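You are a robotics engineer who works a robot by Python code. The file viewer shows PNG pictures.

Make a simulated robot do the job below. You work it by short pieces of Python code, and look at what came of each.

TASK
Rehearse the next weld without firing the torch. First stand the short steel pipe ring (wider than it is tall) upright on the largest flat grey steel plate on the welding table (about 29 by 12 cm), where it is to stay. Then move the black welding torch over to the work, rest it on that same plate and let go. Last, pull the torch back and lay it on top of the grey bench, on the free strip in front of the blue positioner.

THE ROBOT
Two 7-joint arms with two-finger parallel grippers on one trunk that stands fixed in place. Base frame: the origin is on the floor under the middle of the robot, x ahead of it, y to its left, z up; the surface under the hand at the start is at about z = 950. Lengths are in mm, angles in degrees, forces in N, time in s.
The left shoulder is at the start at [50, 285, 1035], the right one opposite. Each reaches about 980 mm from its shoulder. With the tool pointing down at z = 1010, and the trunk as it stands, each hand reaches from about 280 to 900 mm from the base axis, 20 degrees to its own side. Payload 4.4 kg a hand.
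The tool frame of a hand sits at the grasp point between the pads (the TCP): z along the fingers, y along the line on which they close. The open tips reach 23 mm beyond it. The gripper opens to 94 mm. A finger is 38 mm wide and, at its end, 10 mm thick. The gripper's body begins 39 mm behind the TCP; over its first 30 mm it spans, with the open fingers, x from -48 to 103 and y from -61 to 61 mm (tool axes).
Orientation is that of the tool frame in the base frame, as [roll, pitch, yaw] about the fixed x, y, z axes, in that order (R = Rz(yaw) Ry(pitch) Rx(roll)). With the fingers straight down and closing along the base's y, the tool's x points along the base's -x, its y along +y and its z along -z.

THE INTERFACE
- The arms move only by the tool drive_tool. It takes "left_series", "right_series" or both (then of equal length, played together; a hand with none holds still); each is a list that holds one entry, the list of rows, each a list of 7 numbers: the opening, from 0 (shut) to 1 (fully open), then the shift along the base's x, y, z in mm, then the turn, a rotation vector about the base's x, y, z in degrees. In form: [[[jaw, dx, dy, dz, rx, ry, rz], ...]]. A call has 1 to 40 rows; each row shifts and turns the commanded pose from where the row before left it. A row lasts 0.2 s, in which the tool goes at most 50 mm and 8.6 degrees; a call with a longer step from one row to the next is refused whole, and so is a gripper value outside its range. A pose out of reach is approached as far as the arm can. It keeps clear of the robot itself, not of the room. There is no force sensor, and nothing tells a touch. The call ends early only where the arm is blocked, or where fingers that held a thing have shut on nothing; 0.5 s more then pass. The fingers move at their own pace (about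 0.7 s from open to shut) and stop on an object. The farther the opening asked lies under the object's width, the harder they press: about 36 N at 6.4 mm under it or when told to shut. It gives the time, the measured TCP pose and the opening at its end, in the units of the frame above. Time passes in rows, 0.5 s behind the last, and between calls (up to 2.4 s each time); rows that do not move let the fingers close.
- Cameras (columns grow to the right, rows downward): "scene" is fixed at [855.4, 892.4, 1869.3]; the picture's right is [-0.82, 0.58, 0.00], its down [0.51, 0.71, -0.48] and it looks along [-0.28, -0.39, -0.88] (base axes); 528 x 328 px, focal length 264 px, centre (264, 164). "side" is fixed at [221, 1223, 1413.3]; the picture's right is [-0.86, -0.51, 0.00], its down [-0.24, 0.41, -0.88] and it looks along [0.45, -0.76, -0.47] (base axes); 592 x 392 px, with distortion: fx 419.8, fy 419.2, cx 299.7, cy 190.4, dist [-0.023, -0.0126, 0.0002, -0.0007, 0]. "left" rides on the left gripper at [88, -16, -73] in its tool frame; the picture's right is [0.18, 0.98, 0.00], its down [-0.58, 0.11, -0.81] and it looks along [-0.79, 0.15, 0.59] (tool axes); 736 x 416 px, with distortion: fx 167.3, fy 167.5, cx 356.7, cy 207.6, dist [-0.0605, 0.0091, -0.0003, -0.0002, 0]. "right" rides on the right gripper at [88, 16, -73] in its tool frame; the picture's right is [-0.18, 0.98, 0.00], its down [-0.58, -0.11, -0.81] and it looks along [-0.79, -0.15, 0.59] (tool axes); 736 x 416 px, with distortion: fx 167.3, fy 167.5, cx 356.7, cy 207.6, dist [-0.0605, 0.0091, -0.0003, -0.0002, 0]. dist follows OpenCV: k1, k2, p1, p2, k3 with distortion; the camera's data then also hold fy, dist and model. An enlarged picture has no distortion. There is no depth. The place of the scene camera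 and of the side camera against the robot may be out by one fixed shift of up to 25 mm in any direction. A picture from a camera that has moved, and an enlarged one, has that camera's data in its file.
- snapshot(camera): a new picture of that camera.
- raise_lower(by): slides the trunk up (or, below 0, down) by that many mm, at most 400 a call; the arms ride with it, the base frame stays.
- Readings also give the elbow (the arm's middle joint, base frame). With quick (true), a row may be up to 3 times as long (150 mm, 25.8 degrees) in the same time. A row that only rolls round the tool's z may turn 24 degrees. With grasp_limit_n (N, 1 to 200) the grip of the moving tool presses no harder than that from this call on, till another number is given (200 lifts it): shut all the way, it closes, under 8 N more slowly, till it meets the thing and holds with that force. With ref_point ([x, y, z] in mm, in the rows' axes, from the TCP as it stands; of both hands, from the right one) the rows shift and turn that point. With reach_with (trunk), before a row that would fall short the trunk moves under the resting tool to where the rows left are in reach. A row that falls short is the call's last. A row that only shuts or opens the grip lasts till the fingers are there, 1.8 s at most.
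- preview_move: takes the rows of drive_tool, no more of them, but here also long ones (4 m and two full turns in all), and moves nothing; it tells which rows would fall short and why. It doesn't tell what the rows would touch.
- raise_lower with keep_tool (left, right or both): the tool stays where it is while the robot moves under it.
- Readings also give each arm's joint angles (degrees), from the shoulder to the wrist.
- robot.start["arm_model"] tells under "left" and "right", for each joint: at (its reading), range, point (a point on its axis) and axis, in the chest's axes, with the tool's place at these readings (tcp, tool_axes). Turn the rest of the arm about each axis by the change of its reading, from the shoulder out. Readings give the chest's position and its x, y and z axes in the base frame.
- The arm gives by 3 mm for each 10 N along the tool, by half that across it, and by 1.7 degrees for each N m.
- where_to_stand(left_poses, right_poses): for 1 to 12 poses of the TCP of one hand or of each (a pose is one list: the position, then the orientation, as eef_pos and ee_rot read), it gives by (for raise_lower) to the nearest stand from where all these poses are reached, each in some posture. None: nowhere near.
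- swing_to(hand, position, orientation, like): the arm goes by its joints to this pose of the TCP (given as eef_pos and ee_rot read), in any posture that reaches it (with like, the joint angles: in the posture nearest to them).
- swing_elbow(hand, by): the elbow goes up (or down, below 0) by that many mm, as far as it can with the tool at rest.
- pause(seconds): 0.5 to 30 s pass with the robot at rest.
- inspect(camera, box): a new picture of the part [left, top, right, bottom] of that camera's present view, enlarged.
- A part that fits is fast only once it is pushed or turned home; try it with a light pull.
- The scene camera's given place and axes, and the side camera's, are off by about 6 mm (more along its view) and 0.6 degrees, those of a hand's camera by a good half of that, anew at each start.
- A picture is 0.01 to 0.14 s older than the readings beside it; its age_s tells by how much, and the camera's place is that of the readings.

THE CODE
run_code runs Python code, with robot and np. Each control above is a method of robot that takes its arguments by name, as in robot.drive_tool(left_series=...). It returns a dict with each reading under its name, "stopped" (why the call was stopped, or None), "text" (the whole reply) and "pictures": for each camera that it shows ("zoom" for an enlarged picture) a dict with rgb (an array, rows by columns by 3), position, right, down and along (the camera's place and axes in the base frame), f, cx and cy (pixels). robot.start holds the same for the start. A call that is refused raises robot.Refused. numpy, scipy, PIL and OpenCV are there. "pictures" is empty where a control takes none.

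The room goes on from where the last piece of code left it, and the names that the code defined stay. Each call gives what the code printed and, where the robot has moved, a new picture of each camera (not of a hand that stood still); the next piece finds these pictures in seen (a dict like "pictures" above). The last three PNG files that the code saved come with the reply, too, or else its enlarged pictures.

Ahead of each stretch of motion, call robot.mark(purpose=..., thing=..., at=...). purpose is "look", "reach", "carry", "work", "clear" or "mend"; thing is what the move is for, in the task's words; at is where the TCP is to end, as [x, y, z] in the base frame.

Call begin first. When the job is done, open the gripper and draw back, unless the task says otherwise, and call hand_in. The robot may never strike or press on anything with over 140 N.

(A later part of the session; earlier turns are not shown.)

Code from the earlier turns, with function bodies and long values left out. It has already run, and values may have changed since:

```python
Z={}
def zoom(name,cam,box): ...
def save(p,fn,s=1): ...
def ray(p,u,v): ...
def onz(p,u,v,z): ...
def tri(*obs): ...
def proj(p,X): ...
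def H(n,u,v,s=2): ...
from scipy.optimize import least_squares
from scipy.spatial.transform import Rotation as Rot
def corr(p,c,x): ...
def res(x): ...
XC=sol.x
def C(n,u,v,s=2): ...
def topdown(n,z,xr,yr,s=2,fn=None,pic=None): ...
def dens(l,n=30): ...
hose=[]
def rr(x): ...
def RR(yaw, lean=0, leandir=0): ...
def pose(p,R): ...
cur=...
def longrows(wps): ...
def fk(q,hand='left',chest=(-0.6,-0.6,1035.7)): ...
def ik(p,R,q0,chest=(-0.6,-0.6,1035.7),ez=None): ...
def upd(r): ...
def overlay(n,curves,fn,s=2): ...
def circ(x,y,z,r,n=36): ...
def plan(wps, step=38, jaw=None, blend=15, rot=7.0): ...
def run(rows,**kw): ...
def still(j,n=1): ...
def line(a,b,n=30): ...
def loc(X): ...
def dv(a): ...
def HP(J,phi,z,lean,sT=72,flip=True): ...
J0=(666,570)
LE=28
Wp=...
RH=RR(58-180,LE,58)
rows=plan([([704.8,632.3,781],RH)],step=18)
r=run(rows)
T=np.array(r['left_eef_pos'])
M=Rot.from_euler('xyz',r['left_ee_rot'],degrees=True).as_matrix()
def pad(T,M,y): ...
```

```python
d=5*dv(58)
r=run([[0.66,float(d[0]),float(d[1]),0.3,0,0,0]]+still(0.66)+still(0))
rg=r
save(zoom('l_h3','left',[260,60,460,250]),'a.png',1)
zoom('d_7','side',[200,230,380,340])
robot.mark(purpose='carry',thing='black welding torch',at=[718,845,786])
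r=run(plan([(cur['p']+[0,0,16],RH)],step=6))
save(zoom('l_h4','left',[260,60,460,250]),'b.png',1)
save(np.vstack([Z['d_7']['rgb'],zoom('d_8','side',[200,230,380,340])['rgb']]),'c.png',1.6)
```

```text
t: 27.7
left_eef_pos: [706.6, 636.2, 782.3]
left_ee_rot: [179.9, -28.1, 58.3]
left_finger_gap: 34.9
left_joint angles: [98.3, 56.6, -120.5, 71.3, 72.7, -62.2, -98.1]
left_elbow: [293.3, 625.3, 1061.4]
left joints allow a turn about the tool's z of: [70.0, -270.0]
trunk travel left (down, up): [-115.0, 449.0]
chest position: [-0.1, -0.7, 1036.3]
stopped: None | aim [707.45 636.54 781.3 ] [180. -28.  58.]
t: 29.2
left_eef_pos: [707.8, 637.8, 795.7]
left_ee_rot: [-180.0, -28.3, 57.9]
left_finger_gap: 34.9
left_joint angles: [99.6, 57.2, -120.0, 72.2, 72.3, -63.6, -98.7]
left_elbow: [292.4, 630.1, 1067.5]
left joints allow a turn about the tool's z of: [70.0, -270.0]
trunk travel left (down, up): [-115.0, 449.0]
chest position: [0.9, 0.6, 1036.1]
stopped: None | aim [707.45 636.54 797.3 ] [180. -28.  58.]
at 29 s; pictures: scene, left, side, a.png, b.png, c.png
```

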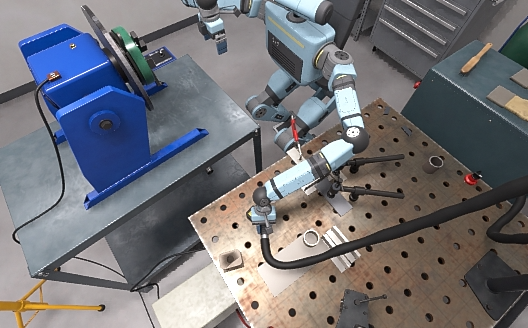

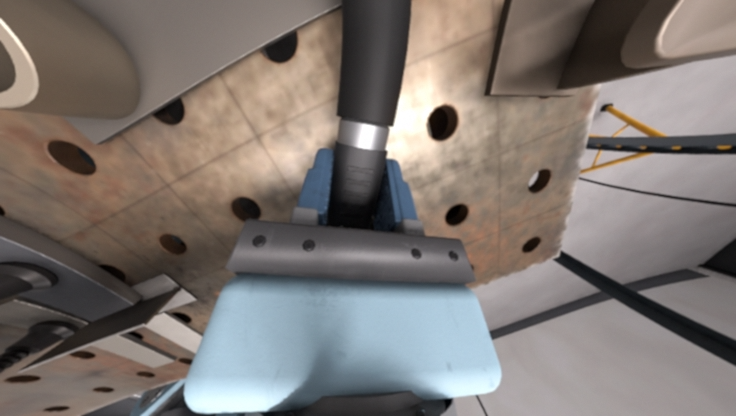

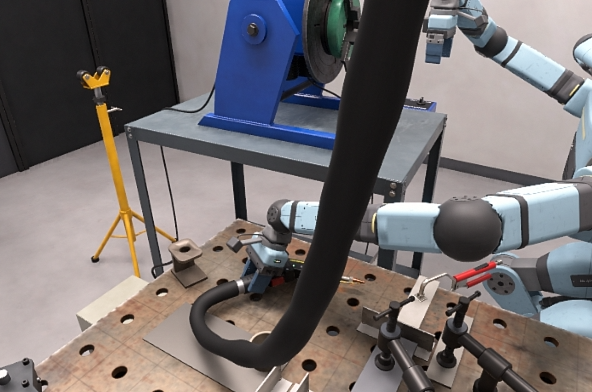

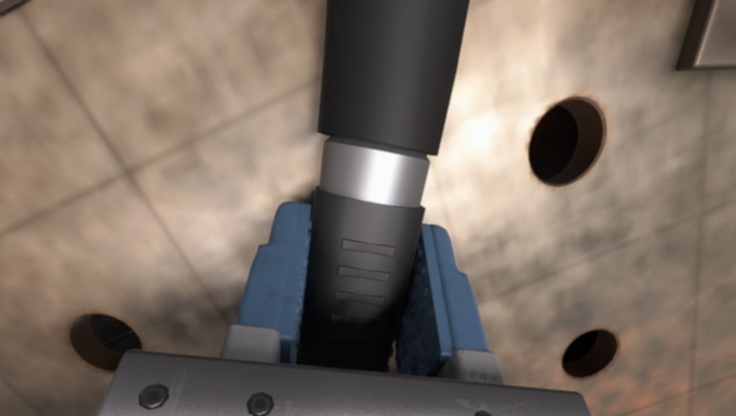

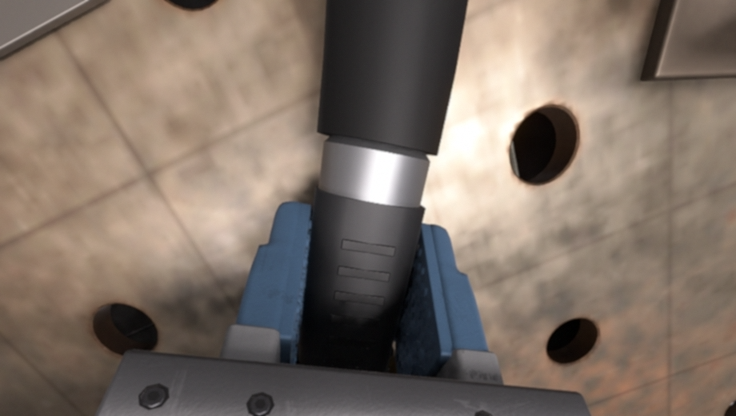

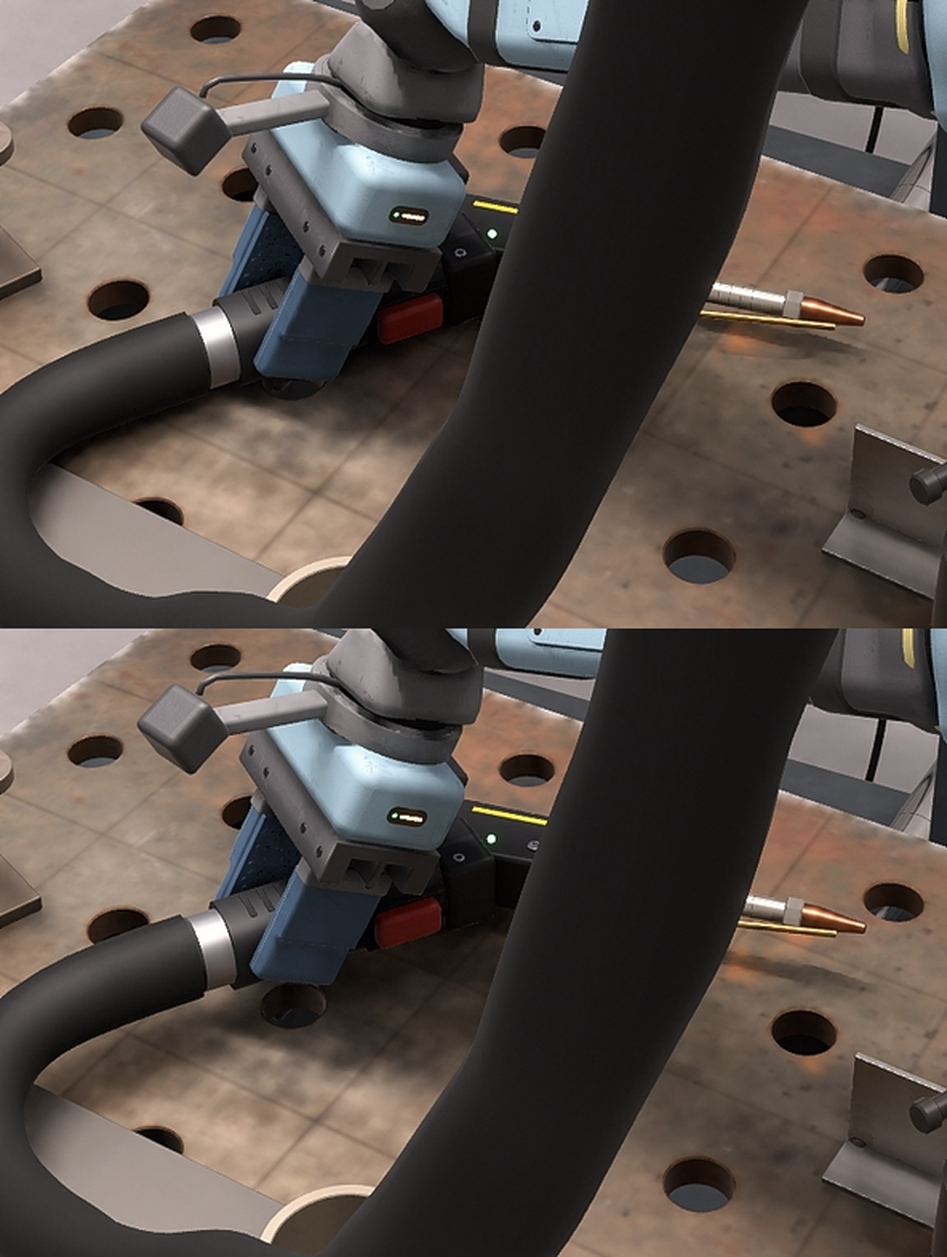

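```python
from scipy.ndimage import distance_transform_edt, map_coordinates
hose0=np.array(hose[:11]+[[359,979.9,1228.8],[341.3,992.7,1298.6],[326.3,1001.5,1358.4],[320,1006,1384.2]])
def resample(P,n):
    s=np.concatenate([[0],np.cumsum(np.linalg.norm(np.diff(P,axis=0),axis=1))]);t=np.linspace(0,s[-1],n)
    return np.stack([np.interp(t,s,c) for c in P.T],1)
def hosefit(sl,dl,ps,pd,s=2):
    DD=dens(dl,20);out=[];k0=0
    cs=corr(ps,'s',XC);cd=corr(pd,'d',XC)
    RD=[ray(cd,a/s,b/s) for a,b in DD]
    SS=np.array(sl,float)
    E=np.zeros((len(SS),len(DD)))
    for i,(u,v) in enumerate(SS):
        o,d=ray(cs,u/s,v/s)
        for k,(o2,d2) in enumerate(RD):
            n=np.cross(d,d2);E[i,k]=abs((o2-o)@n)/np.linalg.norm(n)
    A=E.copy()
    for i in range(1,len(SS)): A[i]+=np.minimum.accumulate(A[i-1])
    k=len(DD);ks=[]
    for i in range(len(SS)-1,-1,-1): k=int(np.argmin(A[i,:k+1]));ks.append(k)
    for (u,v),k in zip(SS,ks[::-1]): 
        t=tri((cs,u/s,v/s),(cd,DD[k][0]/s,DD[k][1]/s));print(t);out.append(t[0])
    return np.array(out)
def both():
    save(zoom('s_h','scene',[220,150,528,328]),'a.png',2)
    Z['d_h']=robot.snapshot(camera='side')['pictures']['side'];save(Z['d_h'],'b.png',2)
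both()
```

```text
at 29 s; pictures: a.png, b.png
```

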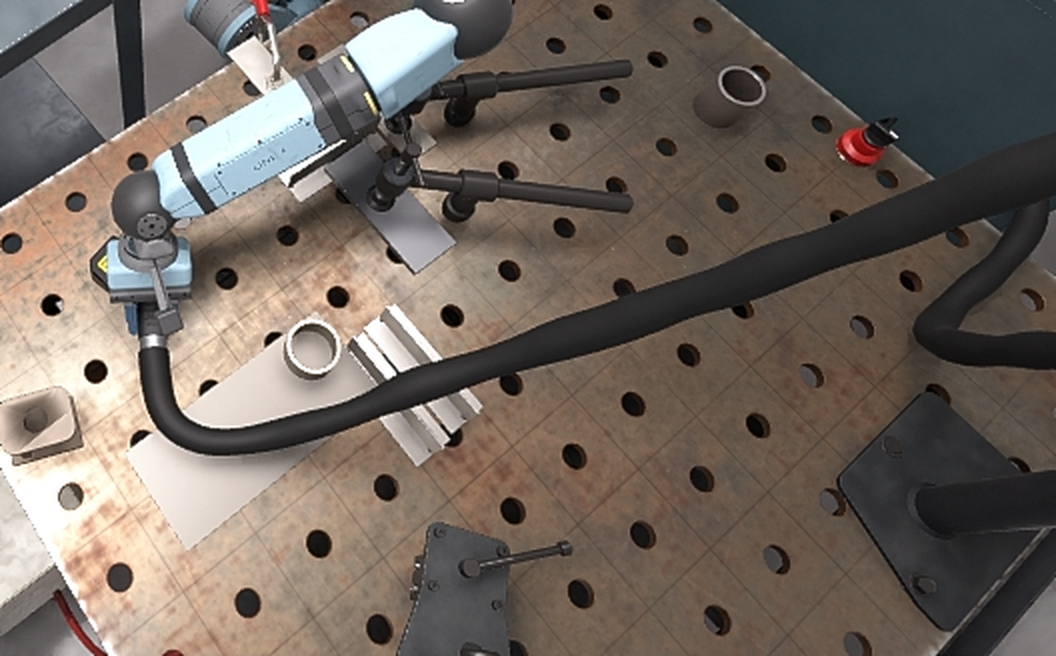

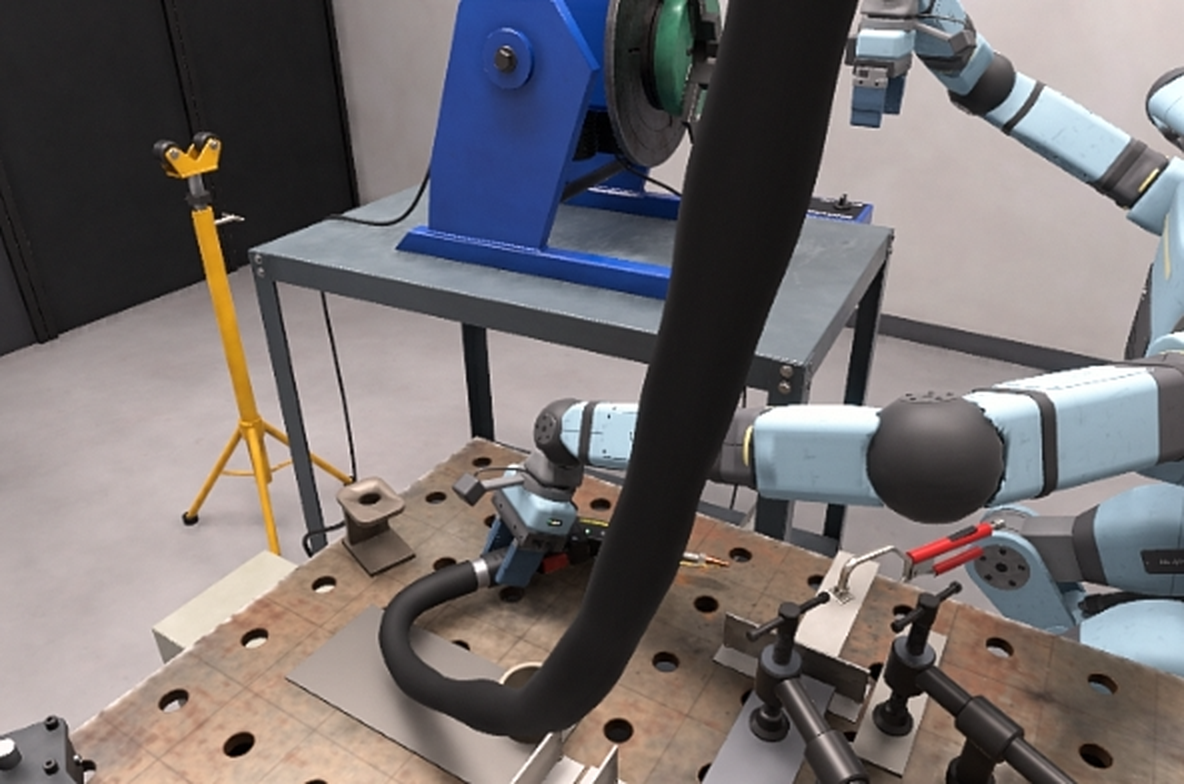

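```python
hosefit([(235,442),(290,432),(350,413),(420,385),(510,355),(600,326),(700,294),(800,258),(1000,185)],[(480,572),(420,596),(397,625),(402,665),(440,692),(490,706),(540,708),(585,665),(625,585),(662,490),(690,390),(715,300),(745,200),(770,100),(790,0)],Z['s_h'],Z['d_h'])
JP=(693,772);PH=68
Wp=[(cur['p']+[1,3,20],RH),HP(JP,PH,815,LE,78),HP(JP,PH,803,LE,78)]
rows=plan(Wp,step=20,blend=10)
print(robot.preview_move(left_series=[rows+[[0,0,0,-9,0,0,0]]*2])['text'],len(rows))
```

```text
(array([714.3, 809.6, 777.3]), [0.3, 0.3])
(array([665.4, 839.8, 822. ]), [0.1, 0.1])
(array([607. , 863.5, 853.7]), [0.2, 0.2])
(array([541.3, 885.3, 900.2]), [0.0, 0.0])
(array([473. , 915.3, 968.4]), [0.1, 0.1])
(array([ 423.8,  941.4, 1049.4]), [0.0, 0.0])
(array([ 384.8,  964.9, 1137.5]), [0.1, 0.1])
(array([ 356.3,  981.4, 1218.5]), [0.1, 0.1])
(array([ 321.2, 1004. , 1351.4]), [0.1, 0.1])
every row is in reach 15
at 29 s; pictures: scene, side
```

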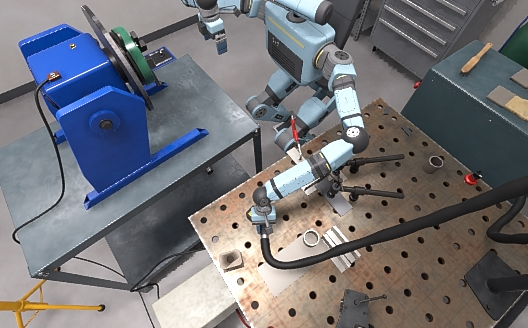

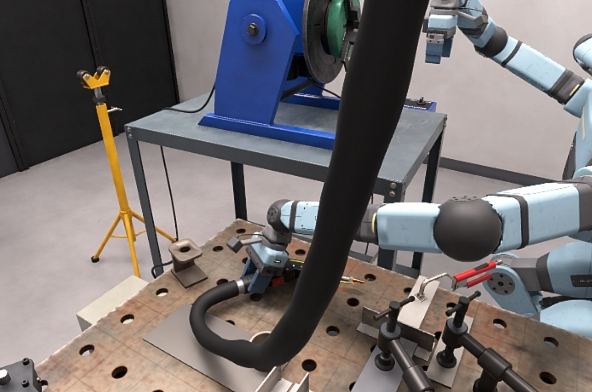

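```python
rows=plan([(cur['p']+[1,3,22],RH),HP((690,700),63,820,LE,78)],step=20,blend=10)
r=run(rows)
both()
```

```text
t: 31.9
left_eef_pos: [726.7, 769.1, 819.3]
left_ee_rot: [-180.0, -27.8, 63.1]
left_finger_gap: 34.9
left_joint angles: [95.8, 53.9, -117.3, 46.9, 83.1, -61.0, -117.6]
left_elbow: [310.5, 611.6, 1053.8]
left joints allow a turn about the tool's z of: [50.0, -290.0]
trunk travel left (down, up): [-115.0, 449.0]
chest position: [0.9, 0.7, 1036.5]
stopped: None | aim [725.41 769.5  820.  ] [180. -28.  63.]
at 32 s; pictures: scene, left, side, a.png, b.png
```

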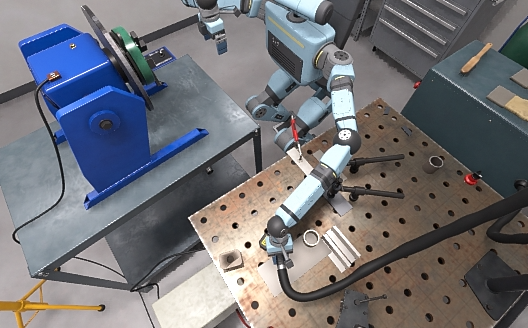

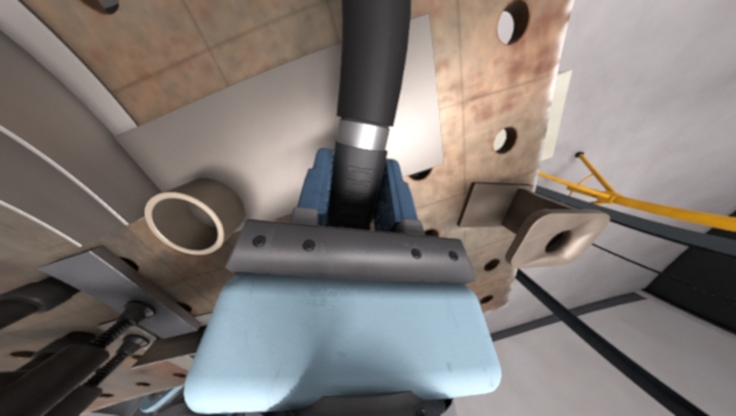

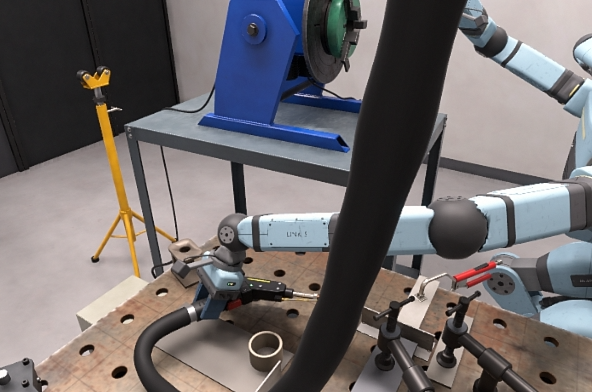

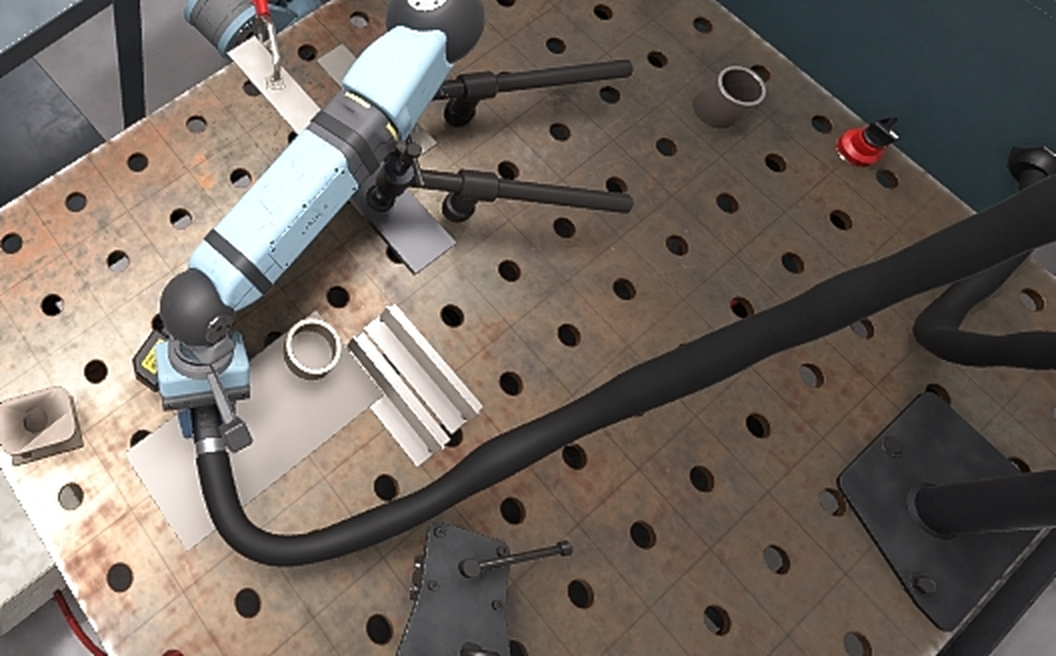

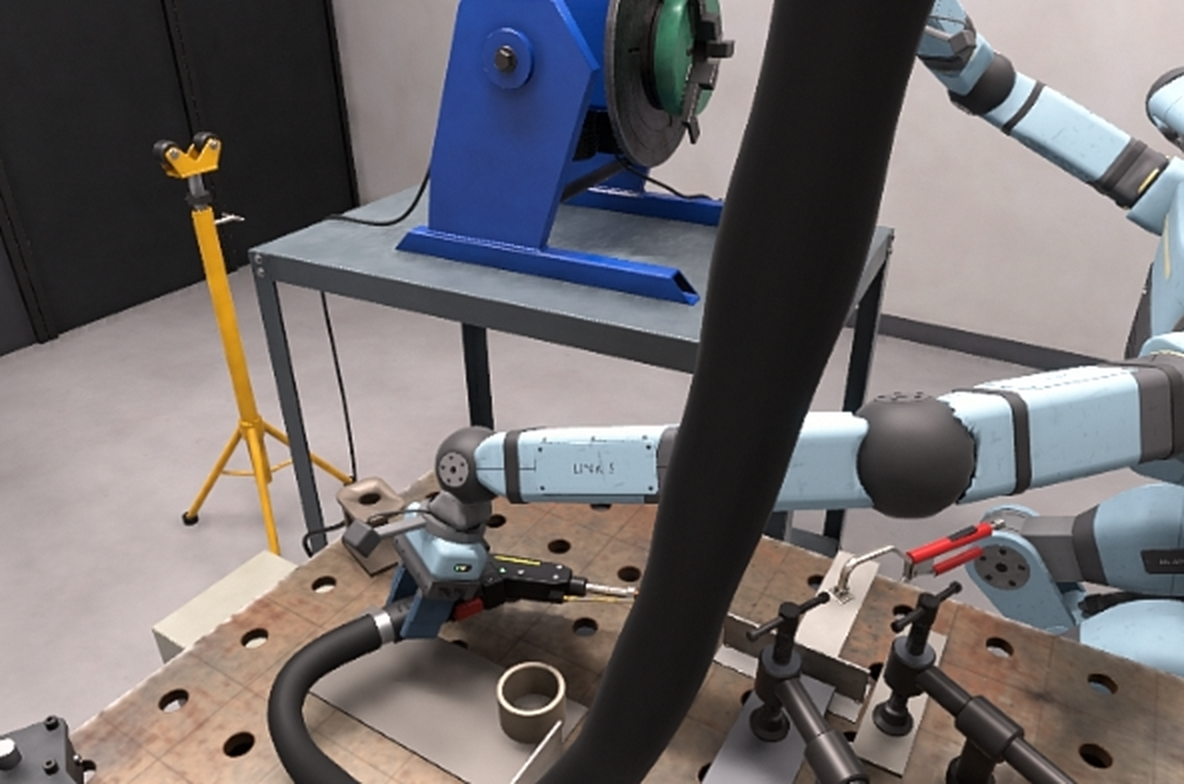

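```python
JP=(698,772);PH=66
rows=plan([HP((692,718),63.5,803,LE,78),HP(JP,PH,797,LE,78)],step=15,blend=6)
pv=robot.preview_move(left_series=[rows+[[0,0,0,-6,0,0,0]]*2])['text'];print(pv)
if pv.startswith('every'):
    r=run(rows)
    both()
    save(zoom('d_9','side',[140,250,350,392]),'c.png',2)
```

```text
every row is in reach
t: 34.4
left_eef_pos: [731.4, 845.0, 793.3]
left_ee_rot: [179.9, -27.9, 66.0]
left_finger_gap: 34.9
left_joint angles: [83.8, 42.2, -108.4, 11.8, 93.1, -58.6, -138.9]
left_elbow: [372.2, 551.1, 996.4]
left joints allow a turn about the tool's z of: [30.0, -310.0]
trunk travel left (down, up): [-115.0, 449.0]
chest position: [0.9, 0.8, 1036.5]
stopped: None | aim [729.73 843.26 797.  ] [180. -28.  66.]
at 35 s; pictures: scene, left, side, a.png, b.png, c.png
```

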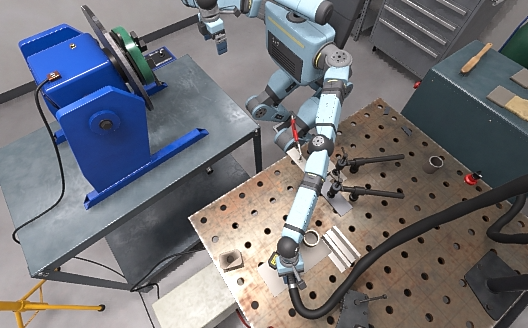

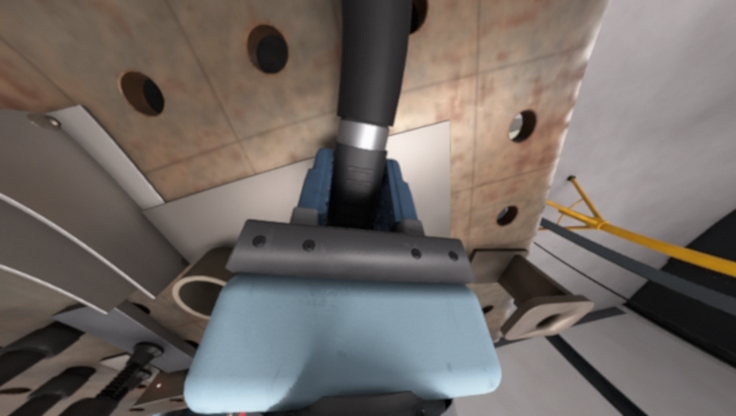

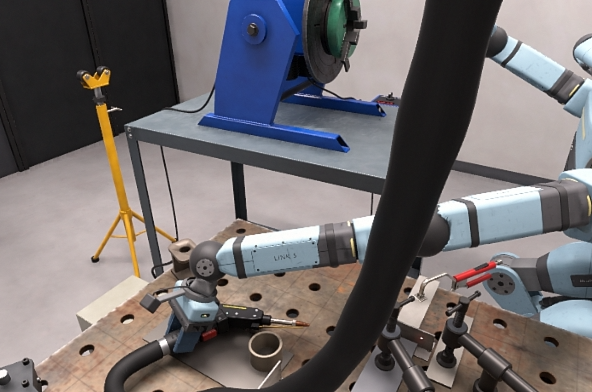

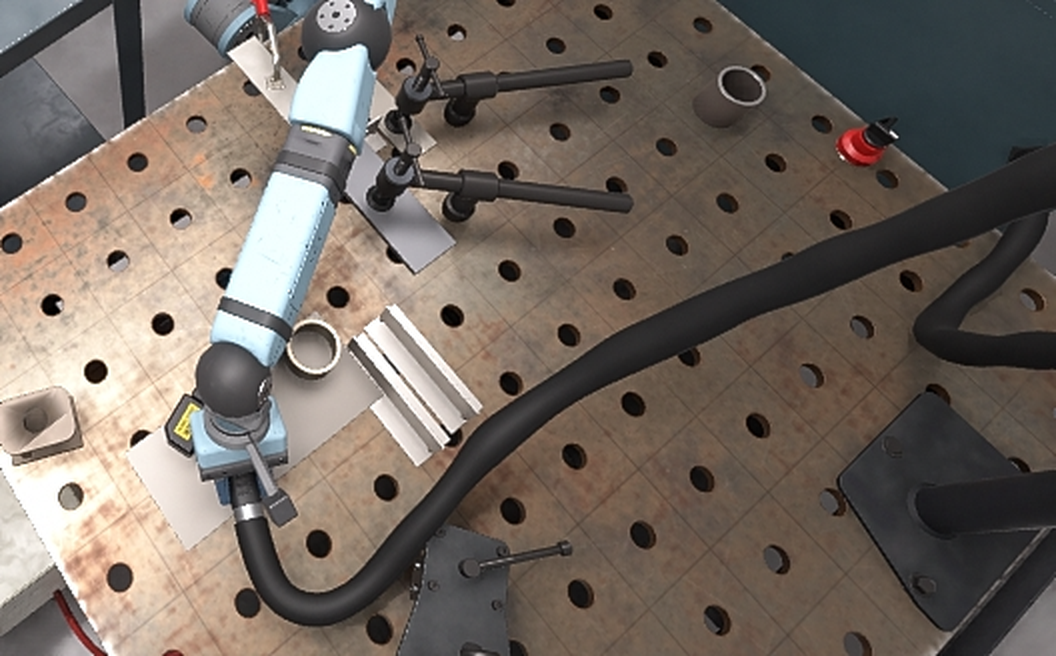

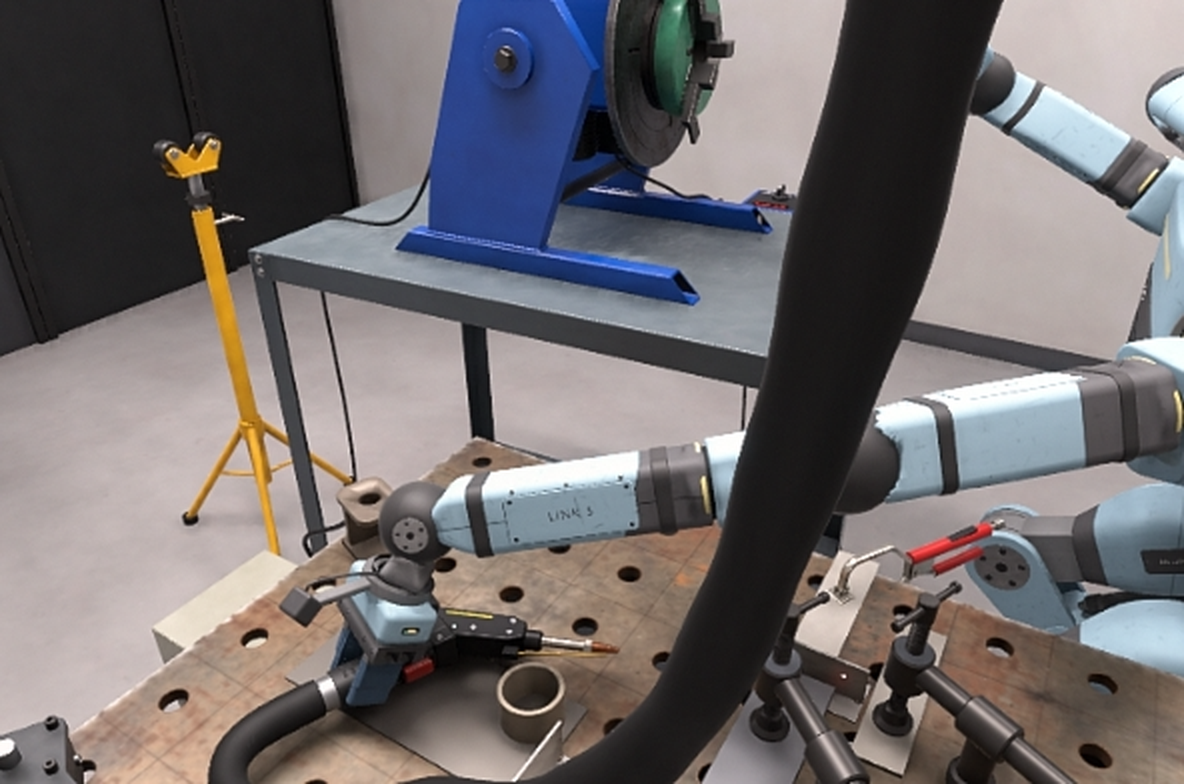

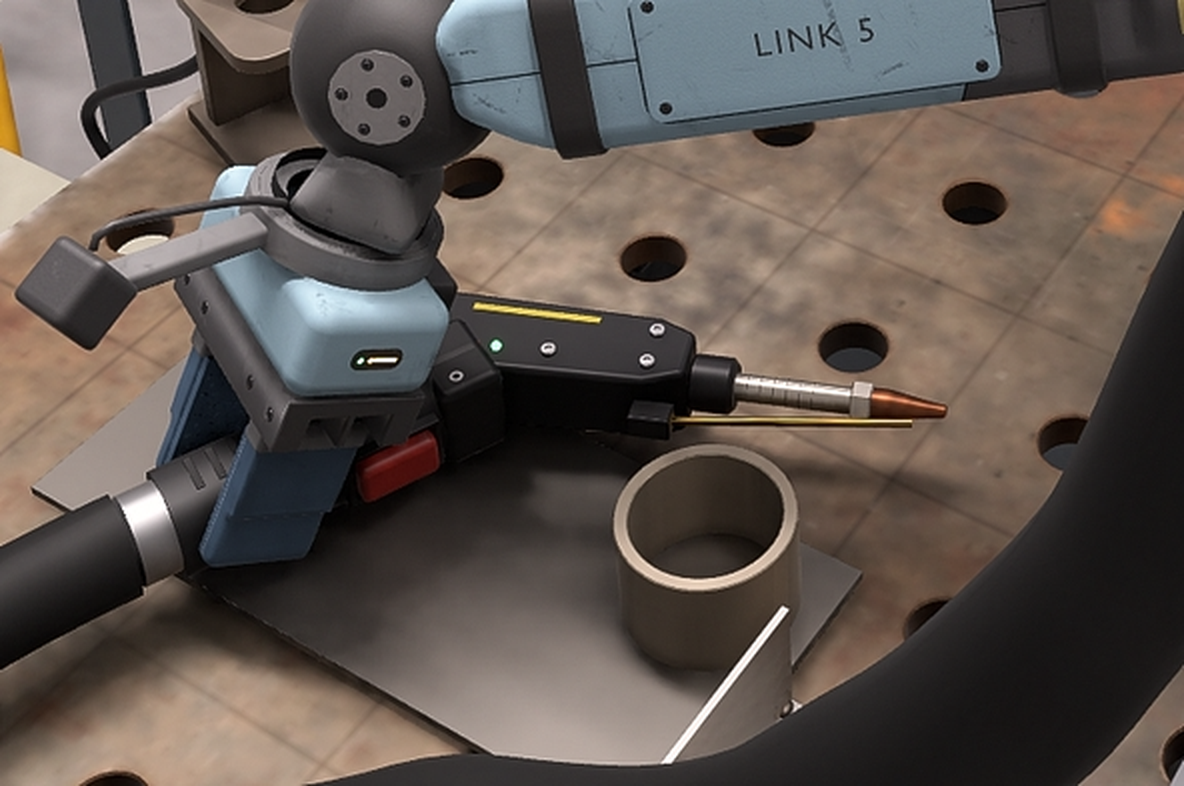

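```python
RP=cur['R']
r=run(plan([(cur['p']+[-1,-1,-10],RP)],step=5))
Pset=cur['p'].copy();rset=r
zoom('d_10','side',[140,250,350,392])
robot.mark(purpose='clear',thing='black welding torch',at=[722,828,835])
r=run(still(0.45)+still(0.66))
save(np.vstack([Z['d_10']['rgb'],zoom('d_11','side',[140,250,350,392])['rgb']]),'c.png',1.8)
save(zoom('l_h5','left',[260,60,460,250]),'b.png',1)
```

```text
t: 36.2
left_eef_pos: [729.5, 843.3, 785.3]
left_ee_rot: [179.9, -27.8, 66.0]
left_finger_gap: 34.9
left_joint angles: [83.5, 43.2, -108.5, 14.2, 92.5, -58.1, -137.2]
left_elbow: [366.1, 560.1, 994.2]
left joints allow a turn about the tool's z of: [30.0, -300.0]
trunk travel left (down, up): [-115.0, 449.0]
chest position: [0.8, 0.4, 1036.5]
stopped: None | aim [728.73 842.26 787.  ] [180. -28.  66.]
t: 37.7
left_eef_pos: [729.1, 842.1, 786.5]
left_ee_rot: [179.9, -27.9, 66.1]
left_finger_gap: 61.9
left_joint angles: [83.8, 43.8, -108.7, 15.5, 91.9, -58.0, -136.3]
left_elbow: [363.3, 559.9, 994.8]
left joints allow a turn about the tool's z of: [30.0, -300.0]
trunk travel left (down, up): [-115.0, 449.0]
chest position: [-0.2, 0.5, 1036.1]
stopped: None | aim [728.73 842.26 787.  ] [180. -28.  66.]
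at 38 s; pictures: scene, left, side, c.png, b.png
```

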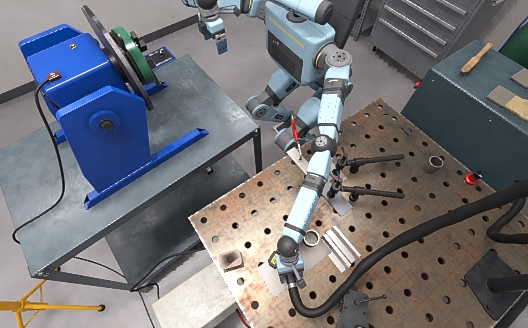

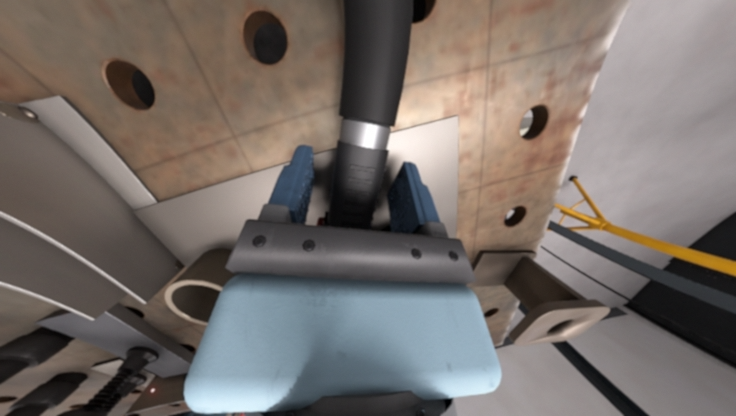

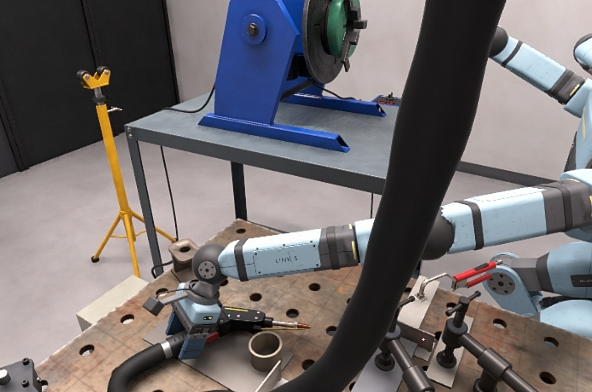

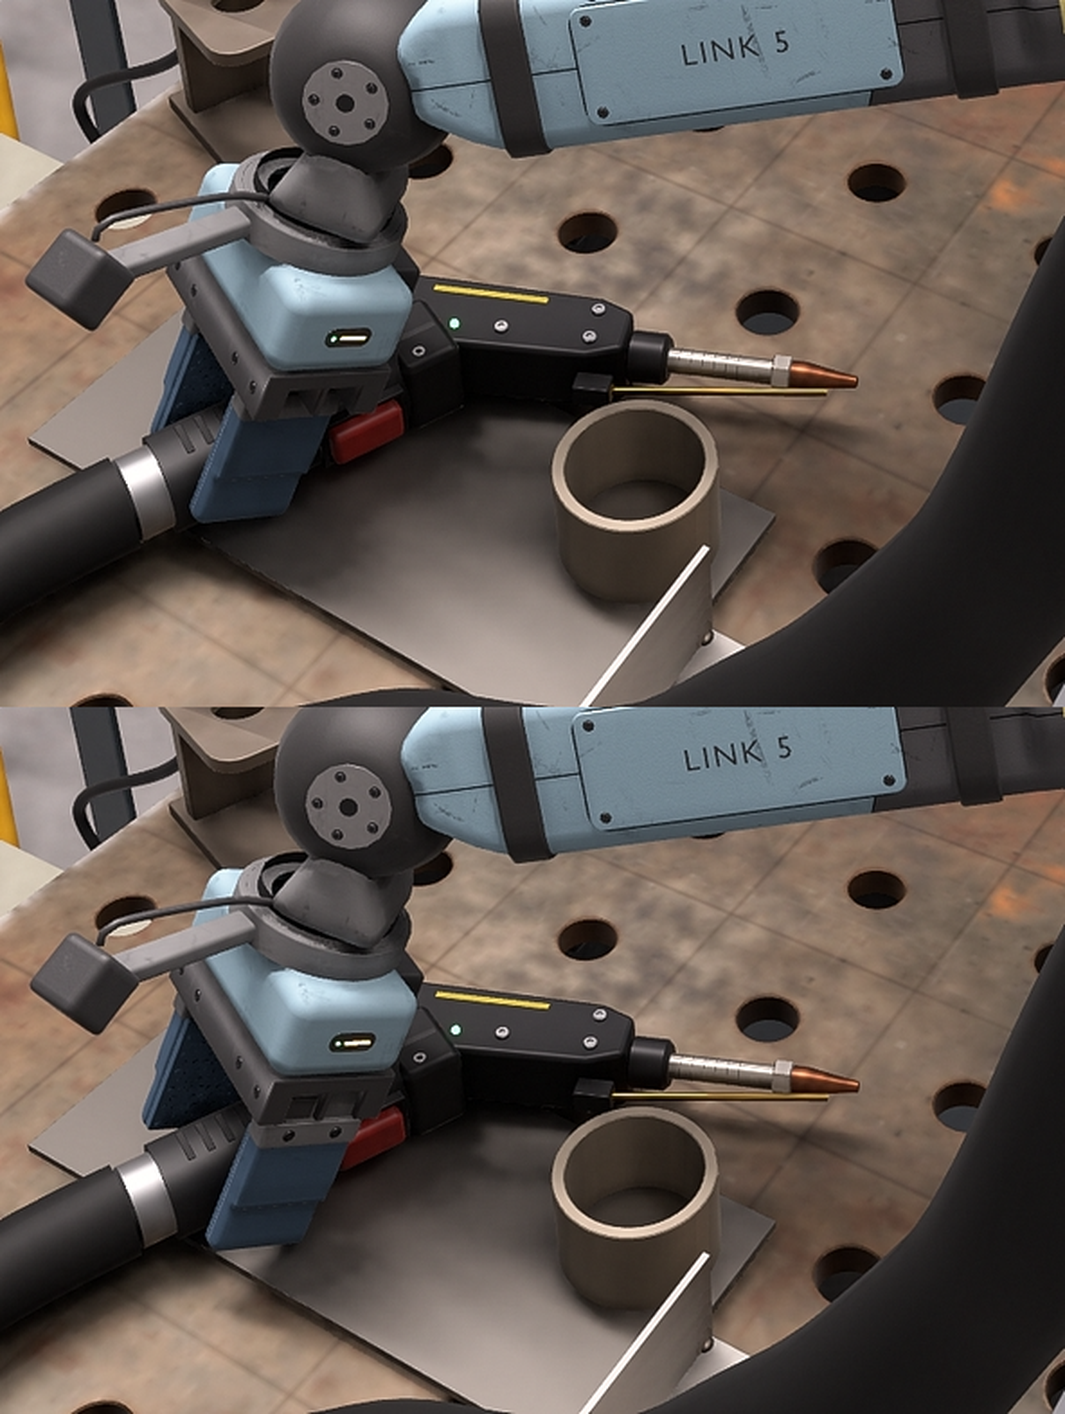

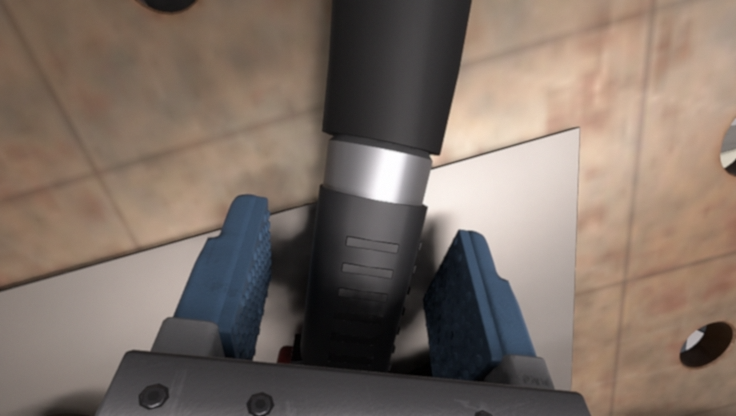

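```python
r=run(plan([(Pset+[0,0,25],RP),(Pset+[-5,-11,62],RP)],step=22,blend=5)+still(0.66,6))
save(zoom('d_12','side',[140,250,350,392]),'a.png',2)
save(zoom('d_13','side',[380,310,460,365]),'b.png',1)
save(zoom('l_h6','left',[230,20,500,250]),'c.png',2)
```

```text
t: 40.2
left_eef_pos: [723.7, 830.8, 848.0]
left_ee_rot: [179.9, -27.9, 66.1]
left_finger_gap: 61.9
left_joint angles: [94.3, 50.2, -116.0, 30.6, 89.5, -62.0, -128.8]
left_elbow: [333.8, 596.2, 1045.5]
left joints allow a turn about the tool's z of: [40.0, -300.0]
trunk travel left (down, up): [-115.0, 449.0]
chest position: [1.2, -0.5, 1034.0]
stopped: None | aim [723.73 831.26 849.  ] [180. -28.  66.]
at 40 s; pictures: scene, left, side, a.png, b.png, c.png
```

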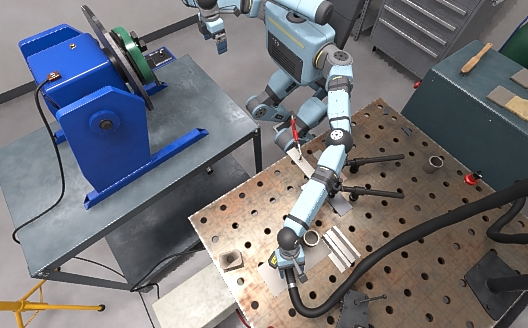

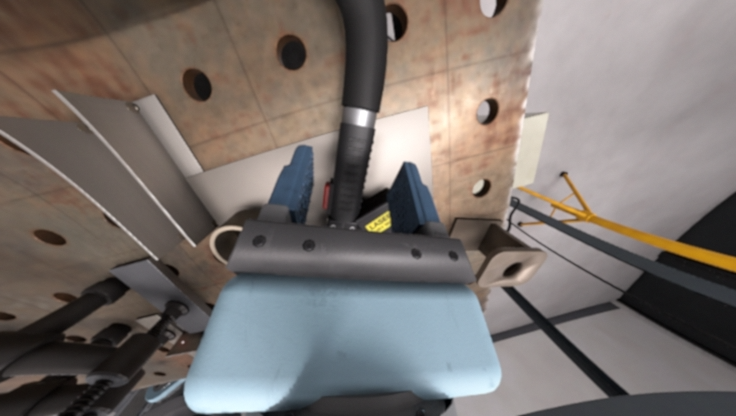

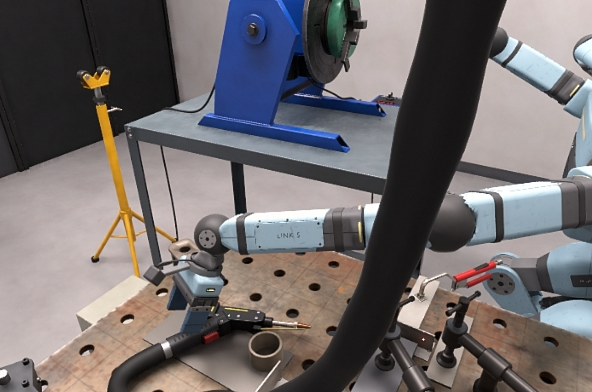

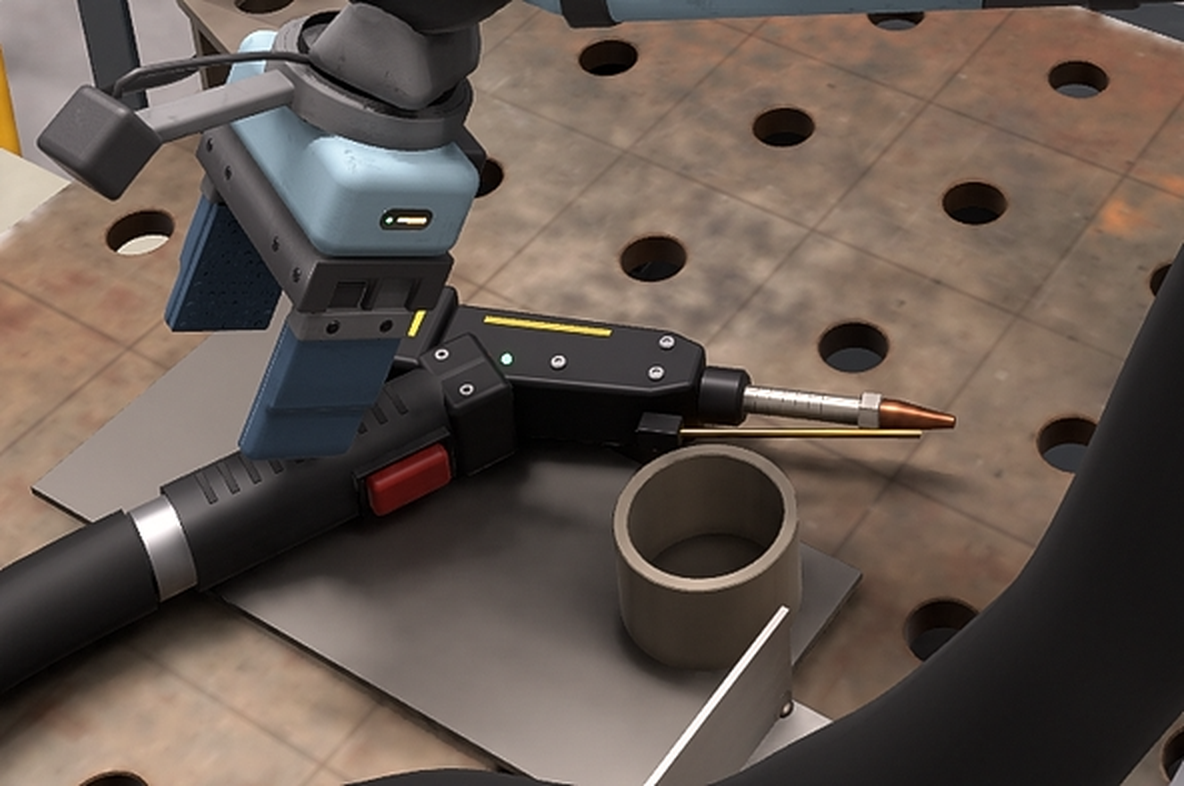

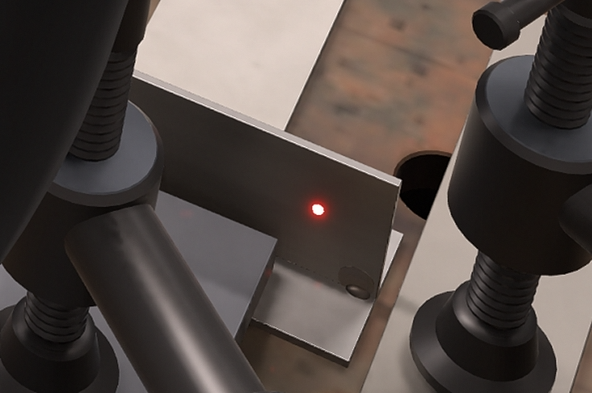

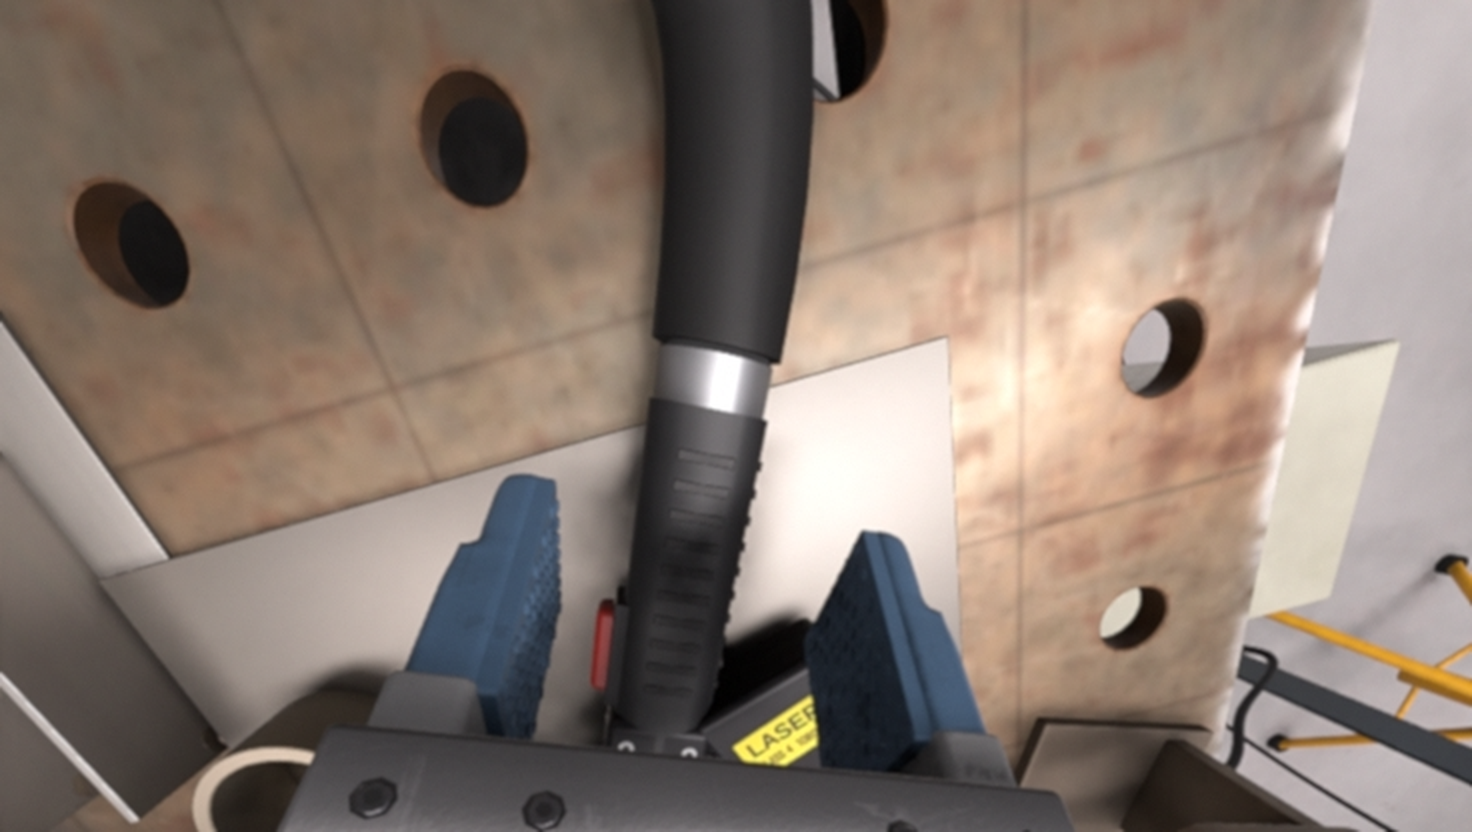

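```python
hose2a=hosefit([(211,445),(218,490),(233,528),(260,548)],[(388,626),(340,643),(305,668),(290,705),(297,745),(320,780),(340,800)],Z['s_h'],Z['d_h'])
hose2b=hosefit([(700,361),(800,320),(900,276),(1000,232),(1050,210)],[(590,784),(635,720),(675,620),(712,520),(745,400),(778,300),(805,200),(828,100),(852,0)],Z['s_h'],Z['d_h'])
from scipy.optimize import minimize
N=26
def rod(P0,t0,A,L,lg,init,kr=1.0,floor=771):
    # quasi-static rod: clamped at the torch, pinned at A; lg = (EI/w)^(1/3); units m, w=1
    P0=np.array(P0)/1e3;A=np.array(A)/1e3;h=L/1e3/N;EI=(lg/1e3)**3
    sarr=np.arange(N)*h;K=EI/h*np.where(sarr>0.38,kr,1.0);K[0]*=2
    w=h*np.where(sarr+h>0.38,1.2,1.0)
    def f(x):
        v=x.reshape(N,3);n=np.linalg.norm(v,axis=1,keepdims=True);t=v/n
        P=P0+h*np.cumsum(t,0);d=np.diff(np.vstack([t0,t]),axis=0)
        pen=np.minimum(P[:,2]-floor/1e3,0);e=P[-1]-A
        E=0.5*(K*(d*d).sum(1)).sum()+(w*P[:,2]).sum()+0.5*30*(pen**2).sum()+0.5*150*e@e
        gP=np.zeros((N,3));gP[:,2]=w+30*pen;gP[-1]+=150*e
        g=h*np.cumsum(gP[::-1],0)[::-1];Kd=K[:,None]*d;g+=Kd;g[:-1]-=Kd[1:]
        g=(g-(g*t).sum(1,keepdims=True)*t)/n
        f.out=(P,gP)
        return 100*E+0.5*((n-1)**2).sum(),(100*g+(n-1)*t).ravel()
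    t=np.diff(resample(init,N+1),axis=0);t/=np.linalg.norm(t,axis=1,keepdims=True)
    s=minimize(f,t.ravel(),jac=True,method='L-BFGS-B',options=dict(maxiter=3000,ftol=1e-14,gtol=1e-7,maxcor=30));f(s.x)
    P,gP=f.out
    return np.vstack([P0,P])*1e3,-gP.sum(0),np.cross(P-P0,-gP).sum(0)
def dist(P,Q):
    D=resample(P,600);d=Q[:,None]-D[None];k=np.linalg.norm(d,axis=2).argmin(1);return d[np.arange(len(Q)),k]
hose2=np.vstack([hose2a,hose2b])
def fr(x):
    A=x[:3]
    a=rod([731,671,768],dv(57),A,x[3],x[4],np.vstack([hose0,A]),np.exp(x[5]/100))[0]
    b=rod([746,808,805],dv(63),A,x[3],x[4],np.vstack([hose2,A]),np.exp(x[5]/100))[0]
    return np.concatenate([dist(a,hose0[1:]).ravel(),dist(b,hose2[1:]).ravel(),[(x[2]-1600)/20,x[5]/10]])
import time;t_=time.time()
s=least_squares(fr,[280,1030,1600,1160,110,10],diff_step=None,x_scale=20,jac=lambda x:np.stack([(fr(x+3*e)-fr(x-3*e))/6 for e in np.eye(6)],1),max_nfev=10);XH=s.x;print(XH,np.sqrt(np.mean(s.fun**2)),time.time()-t_)
print(s.fun[:-2].reshape(-1,3).round(0))
```

```text
(array([741.9, 798.7, 805.8]), [0.4, 0.4])
(array([764. , 840.4, 807.1]), [0.4, 0.4])
(array([772.7, 878.8, 799.9]), [0.1, 0.1])
(array([758.5, 910.9, 775.2]), [0.0, 0.0])
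(array([ 378.2, 1007.1, 1061.1]), [6.4, 6.4])
(array([ 342.5, 1024. , 1144.9]), [0.2, 0.2])
(array([ 319.6, 1029.5, 1231. ]), [0.3, 0.3])
(array([ 305.1, 1032.4, 1306.8]), [0.3, 0.3])
(array([ 298.4, 1034.1, 1338.4]), [0.1, 0.1])
[ 235.23 1027.84 1643.88 1176.51  146.48  -12.54] 10.22857178322531 2.028810977935791
[[ 14.  -3.  -4.]
 [ 27.   8.  -4.]
 [ 23.  17.  -4.]
 [ 12.  13.  -5.]
 [  4.   3.   0.]
 [ -1.  -9.   8.]
 [ -5. -20.   5.]
 [ -8. -16.  -1.]
 [ -5.  -9.   0.]
 [  1.  -3.   1.]
 [  3.   0.   2.]
 [ 10.   3.   4.]
 [ 14.   4.   4.]
 [ 16.   5.   4.]
 [ 12.  -2.   4.]
 [ 25.   8.  -2.]
 [ 19.  16. -26.]
 [-16. -15.  -7.]
 [-16.   0.  -6.]
 [-10.   5.  -3.]
 [ -3.   7.  -1.]
 [ -2.   8.   0.]]
at 40 s; pictures: none, as the robot has not moved
```

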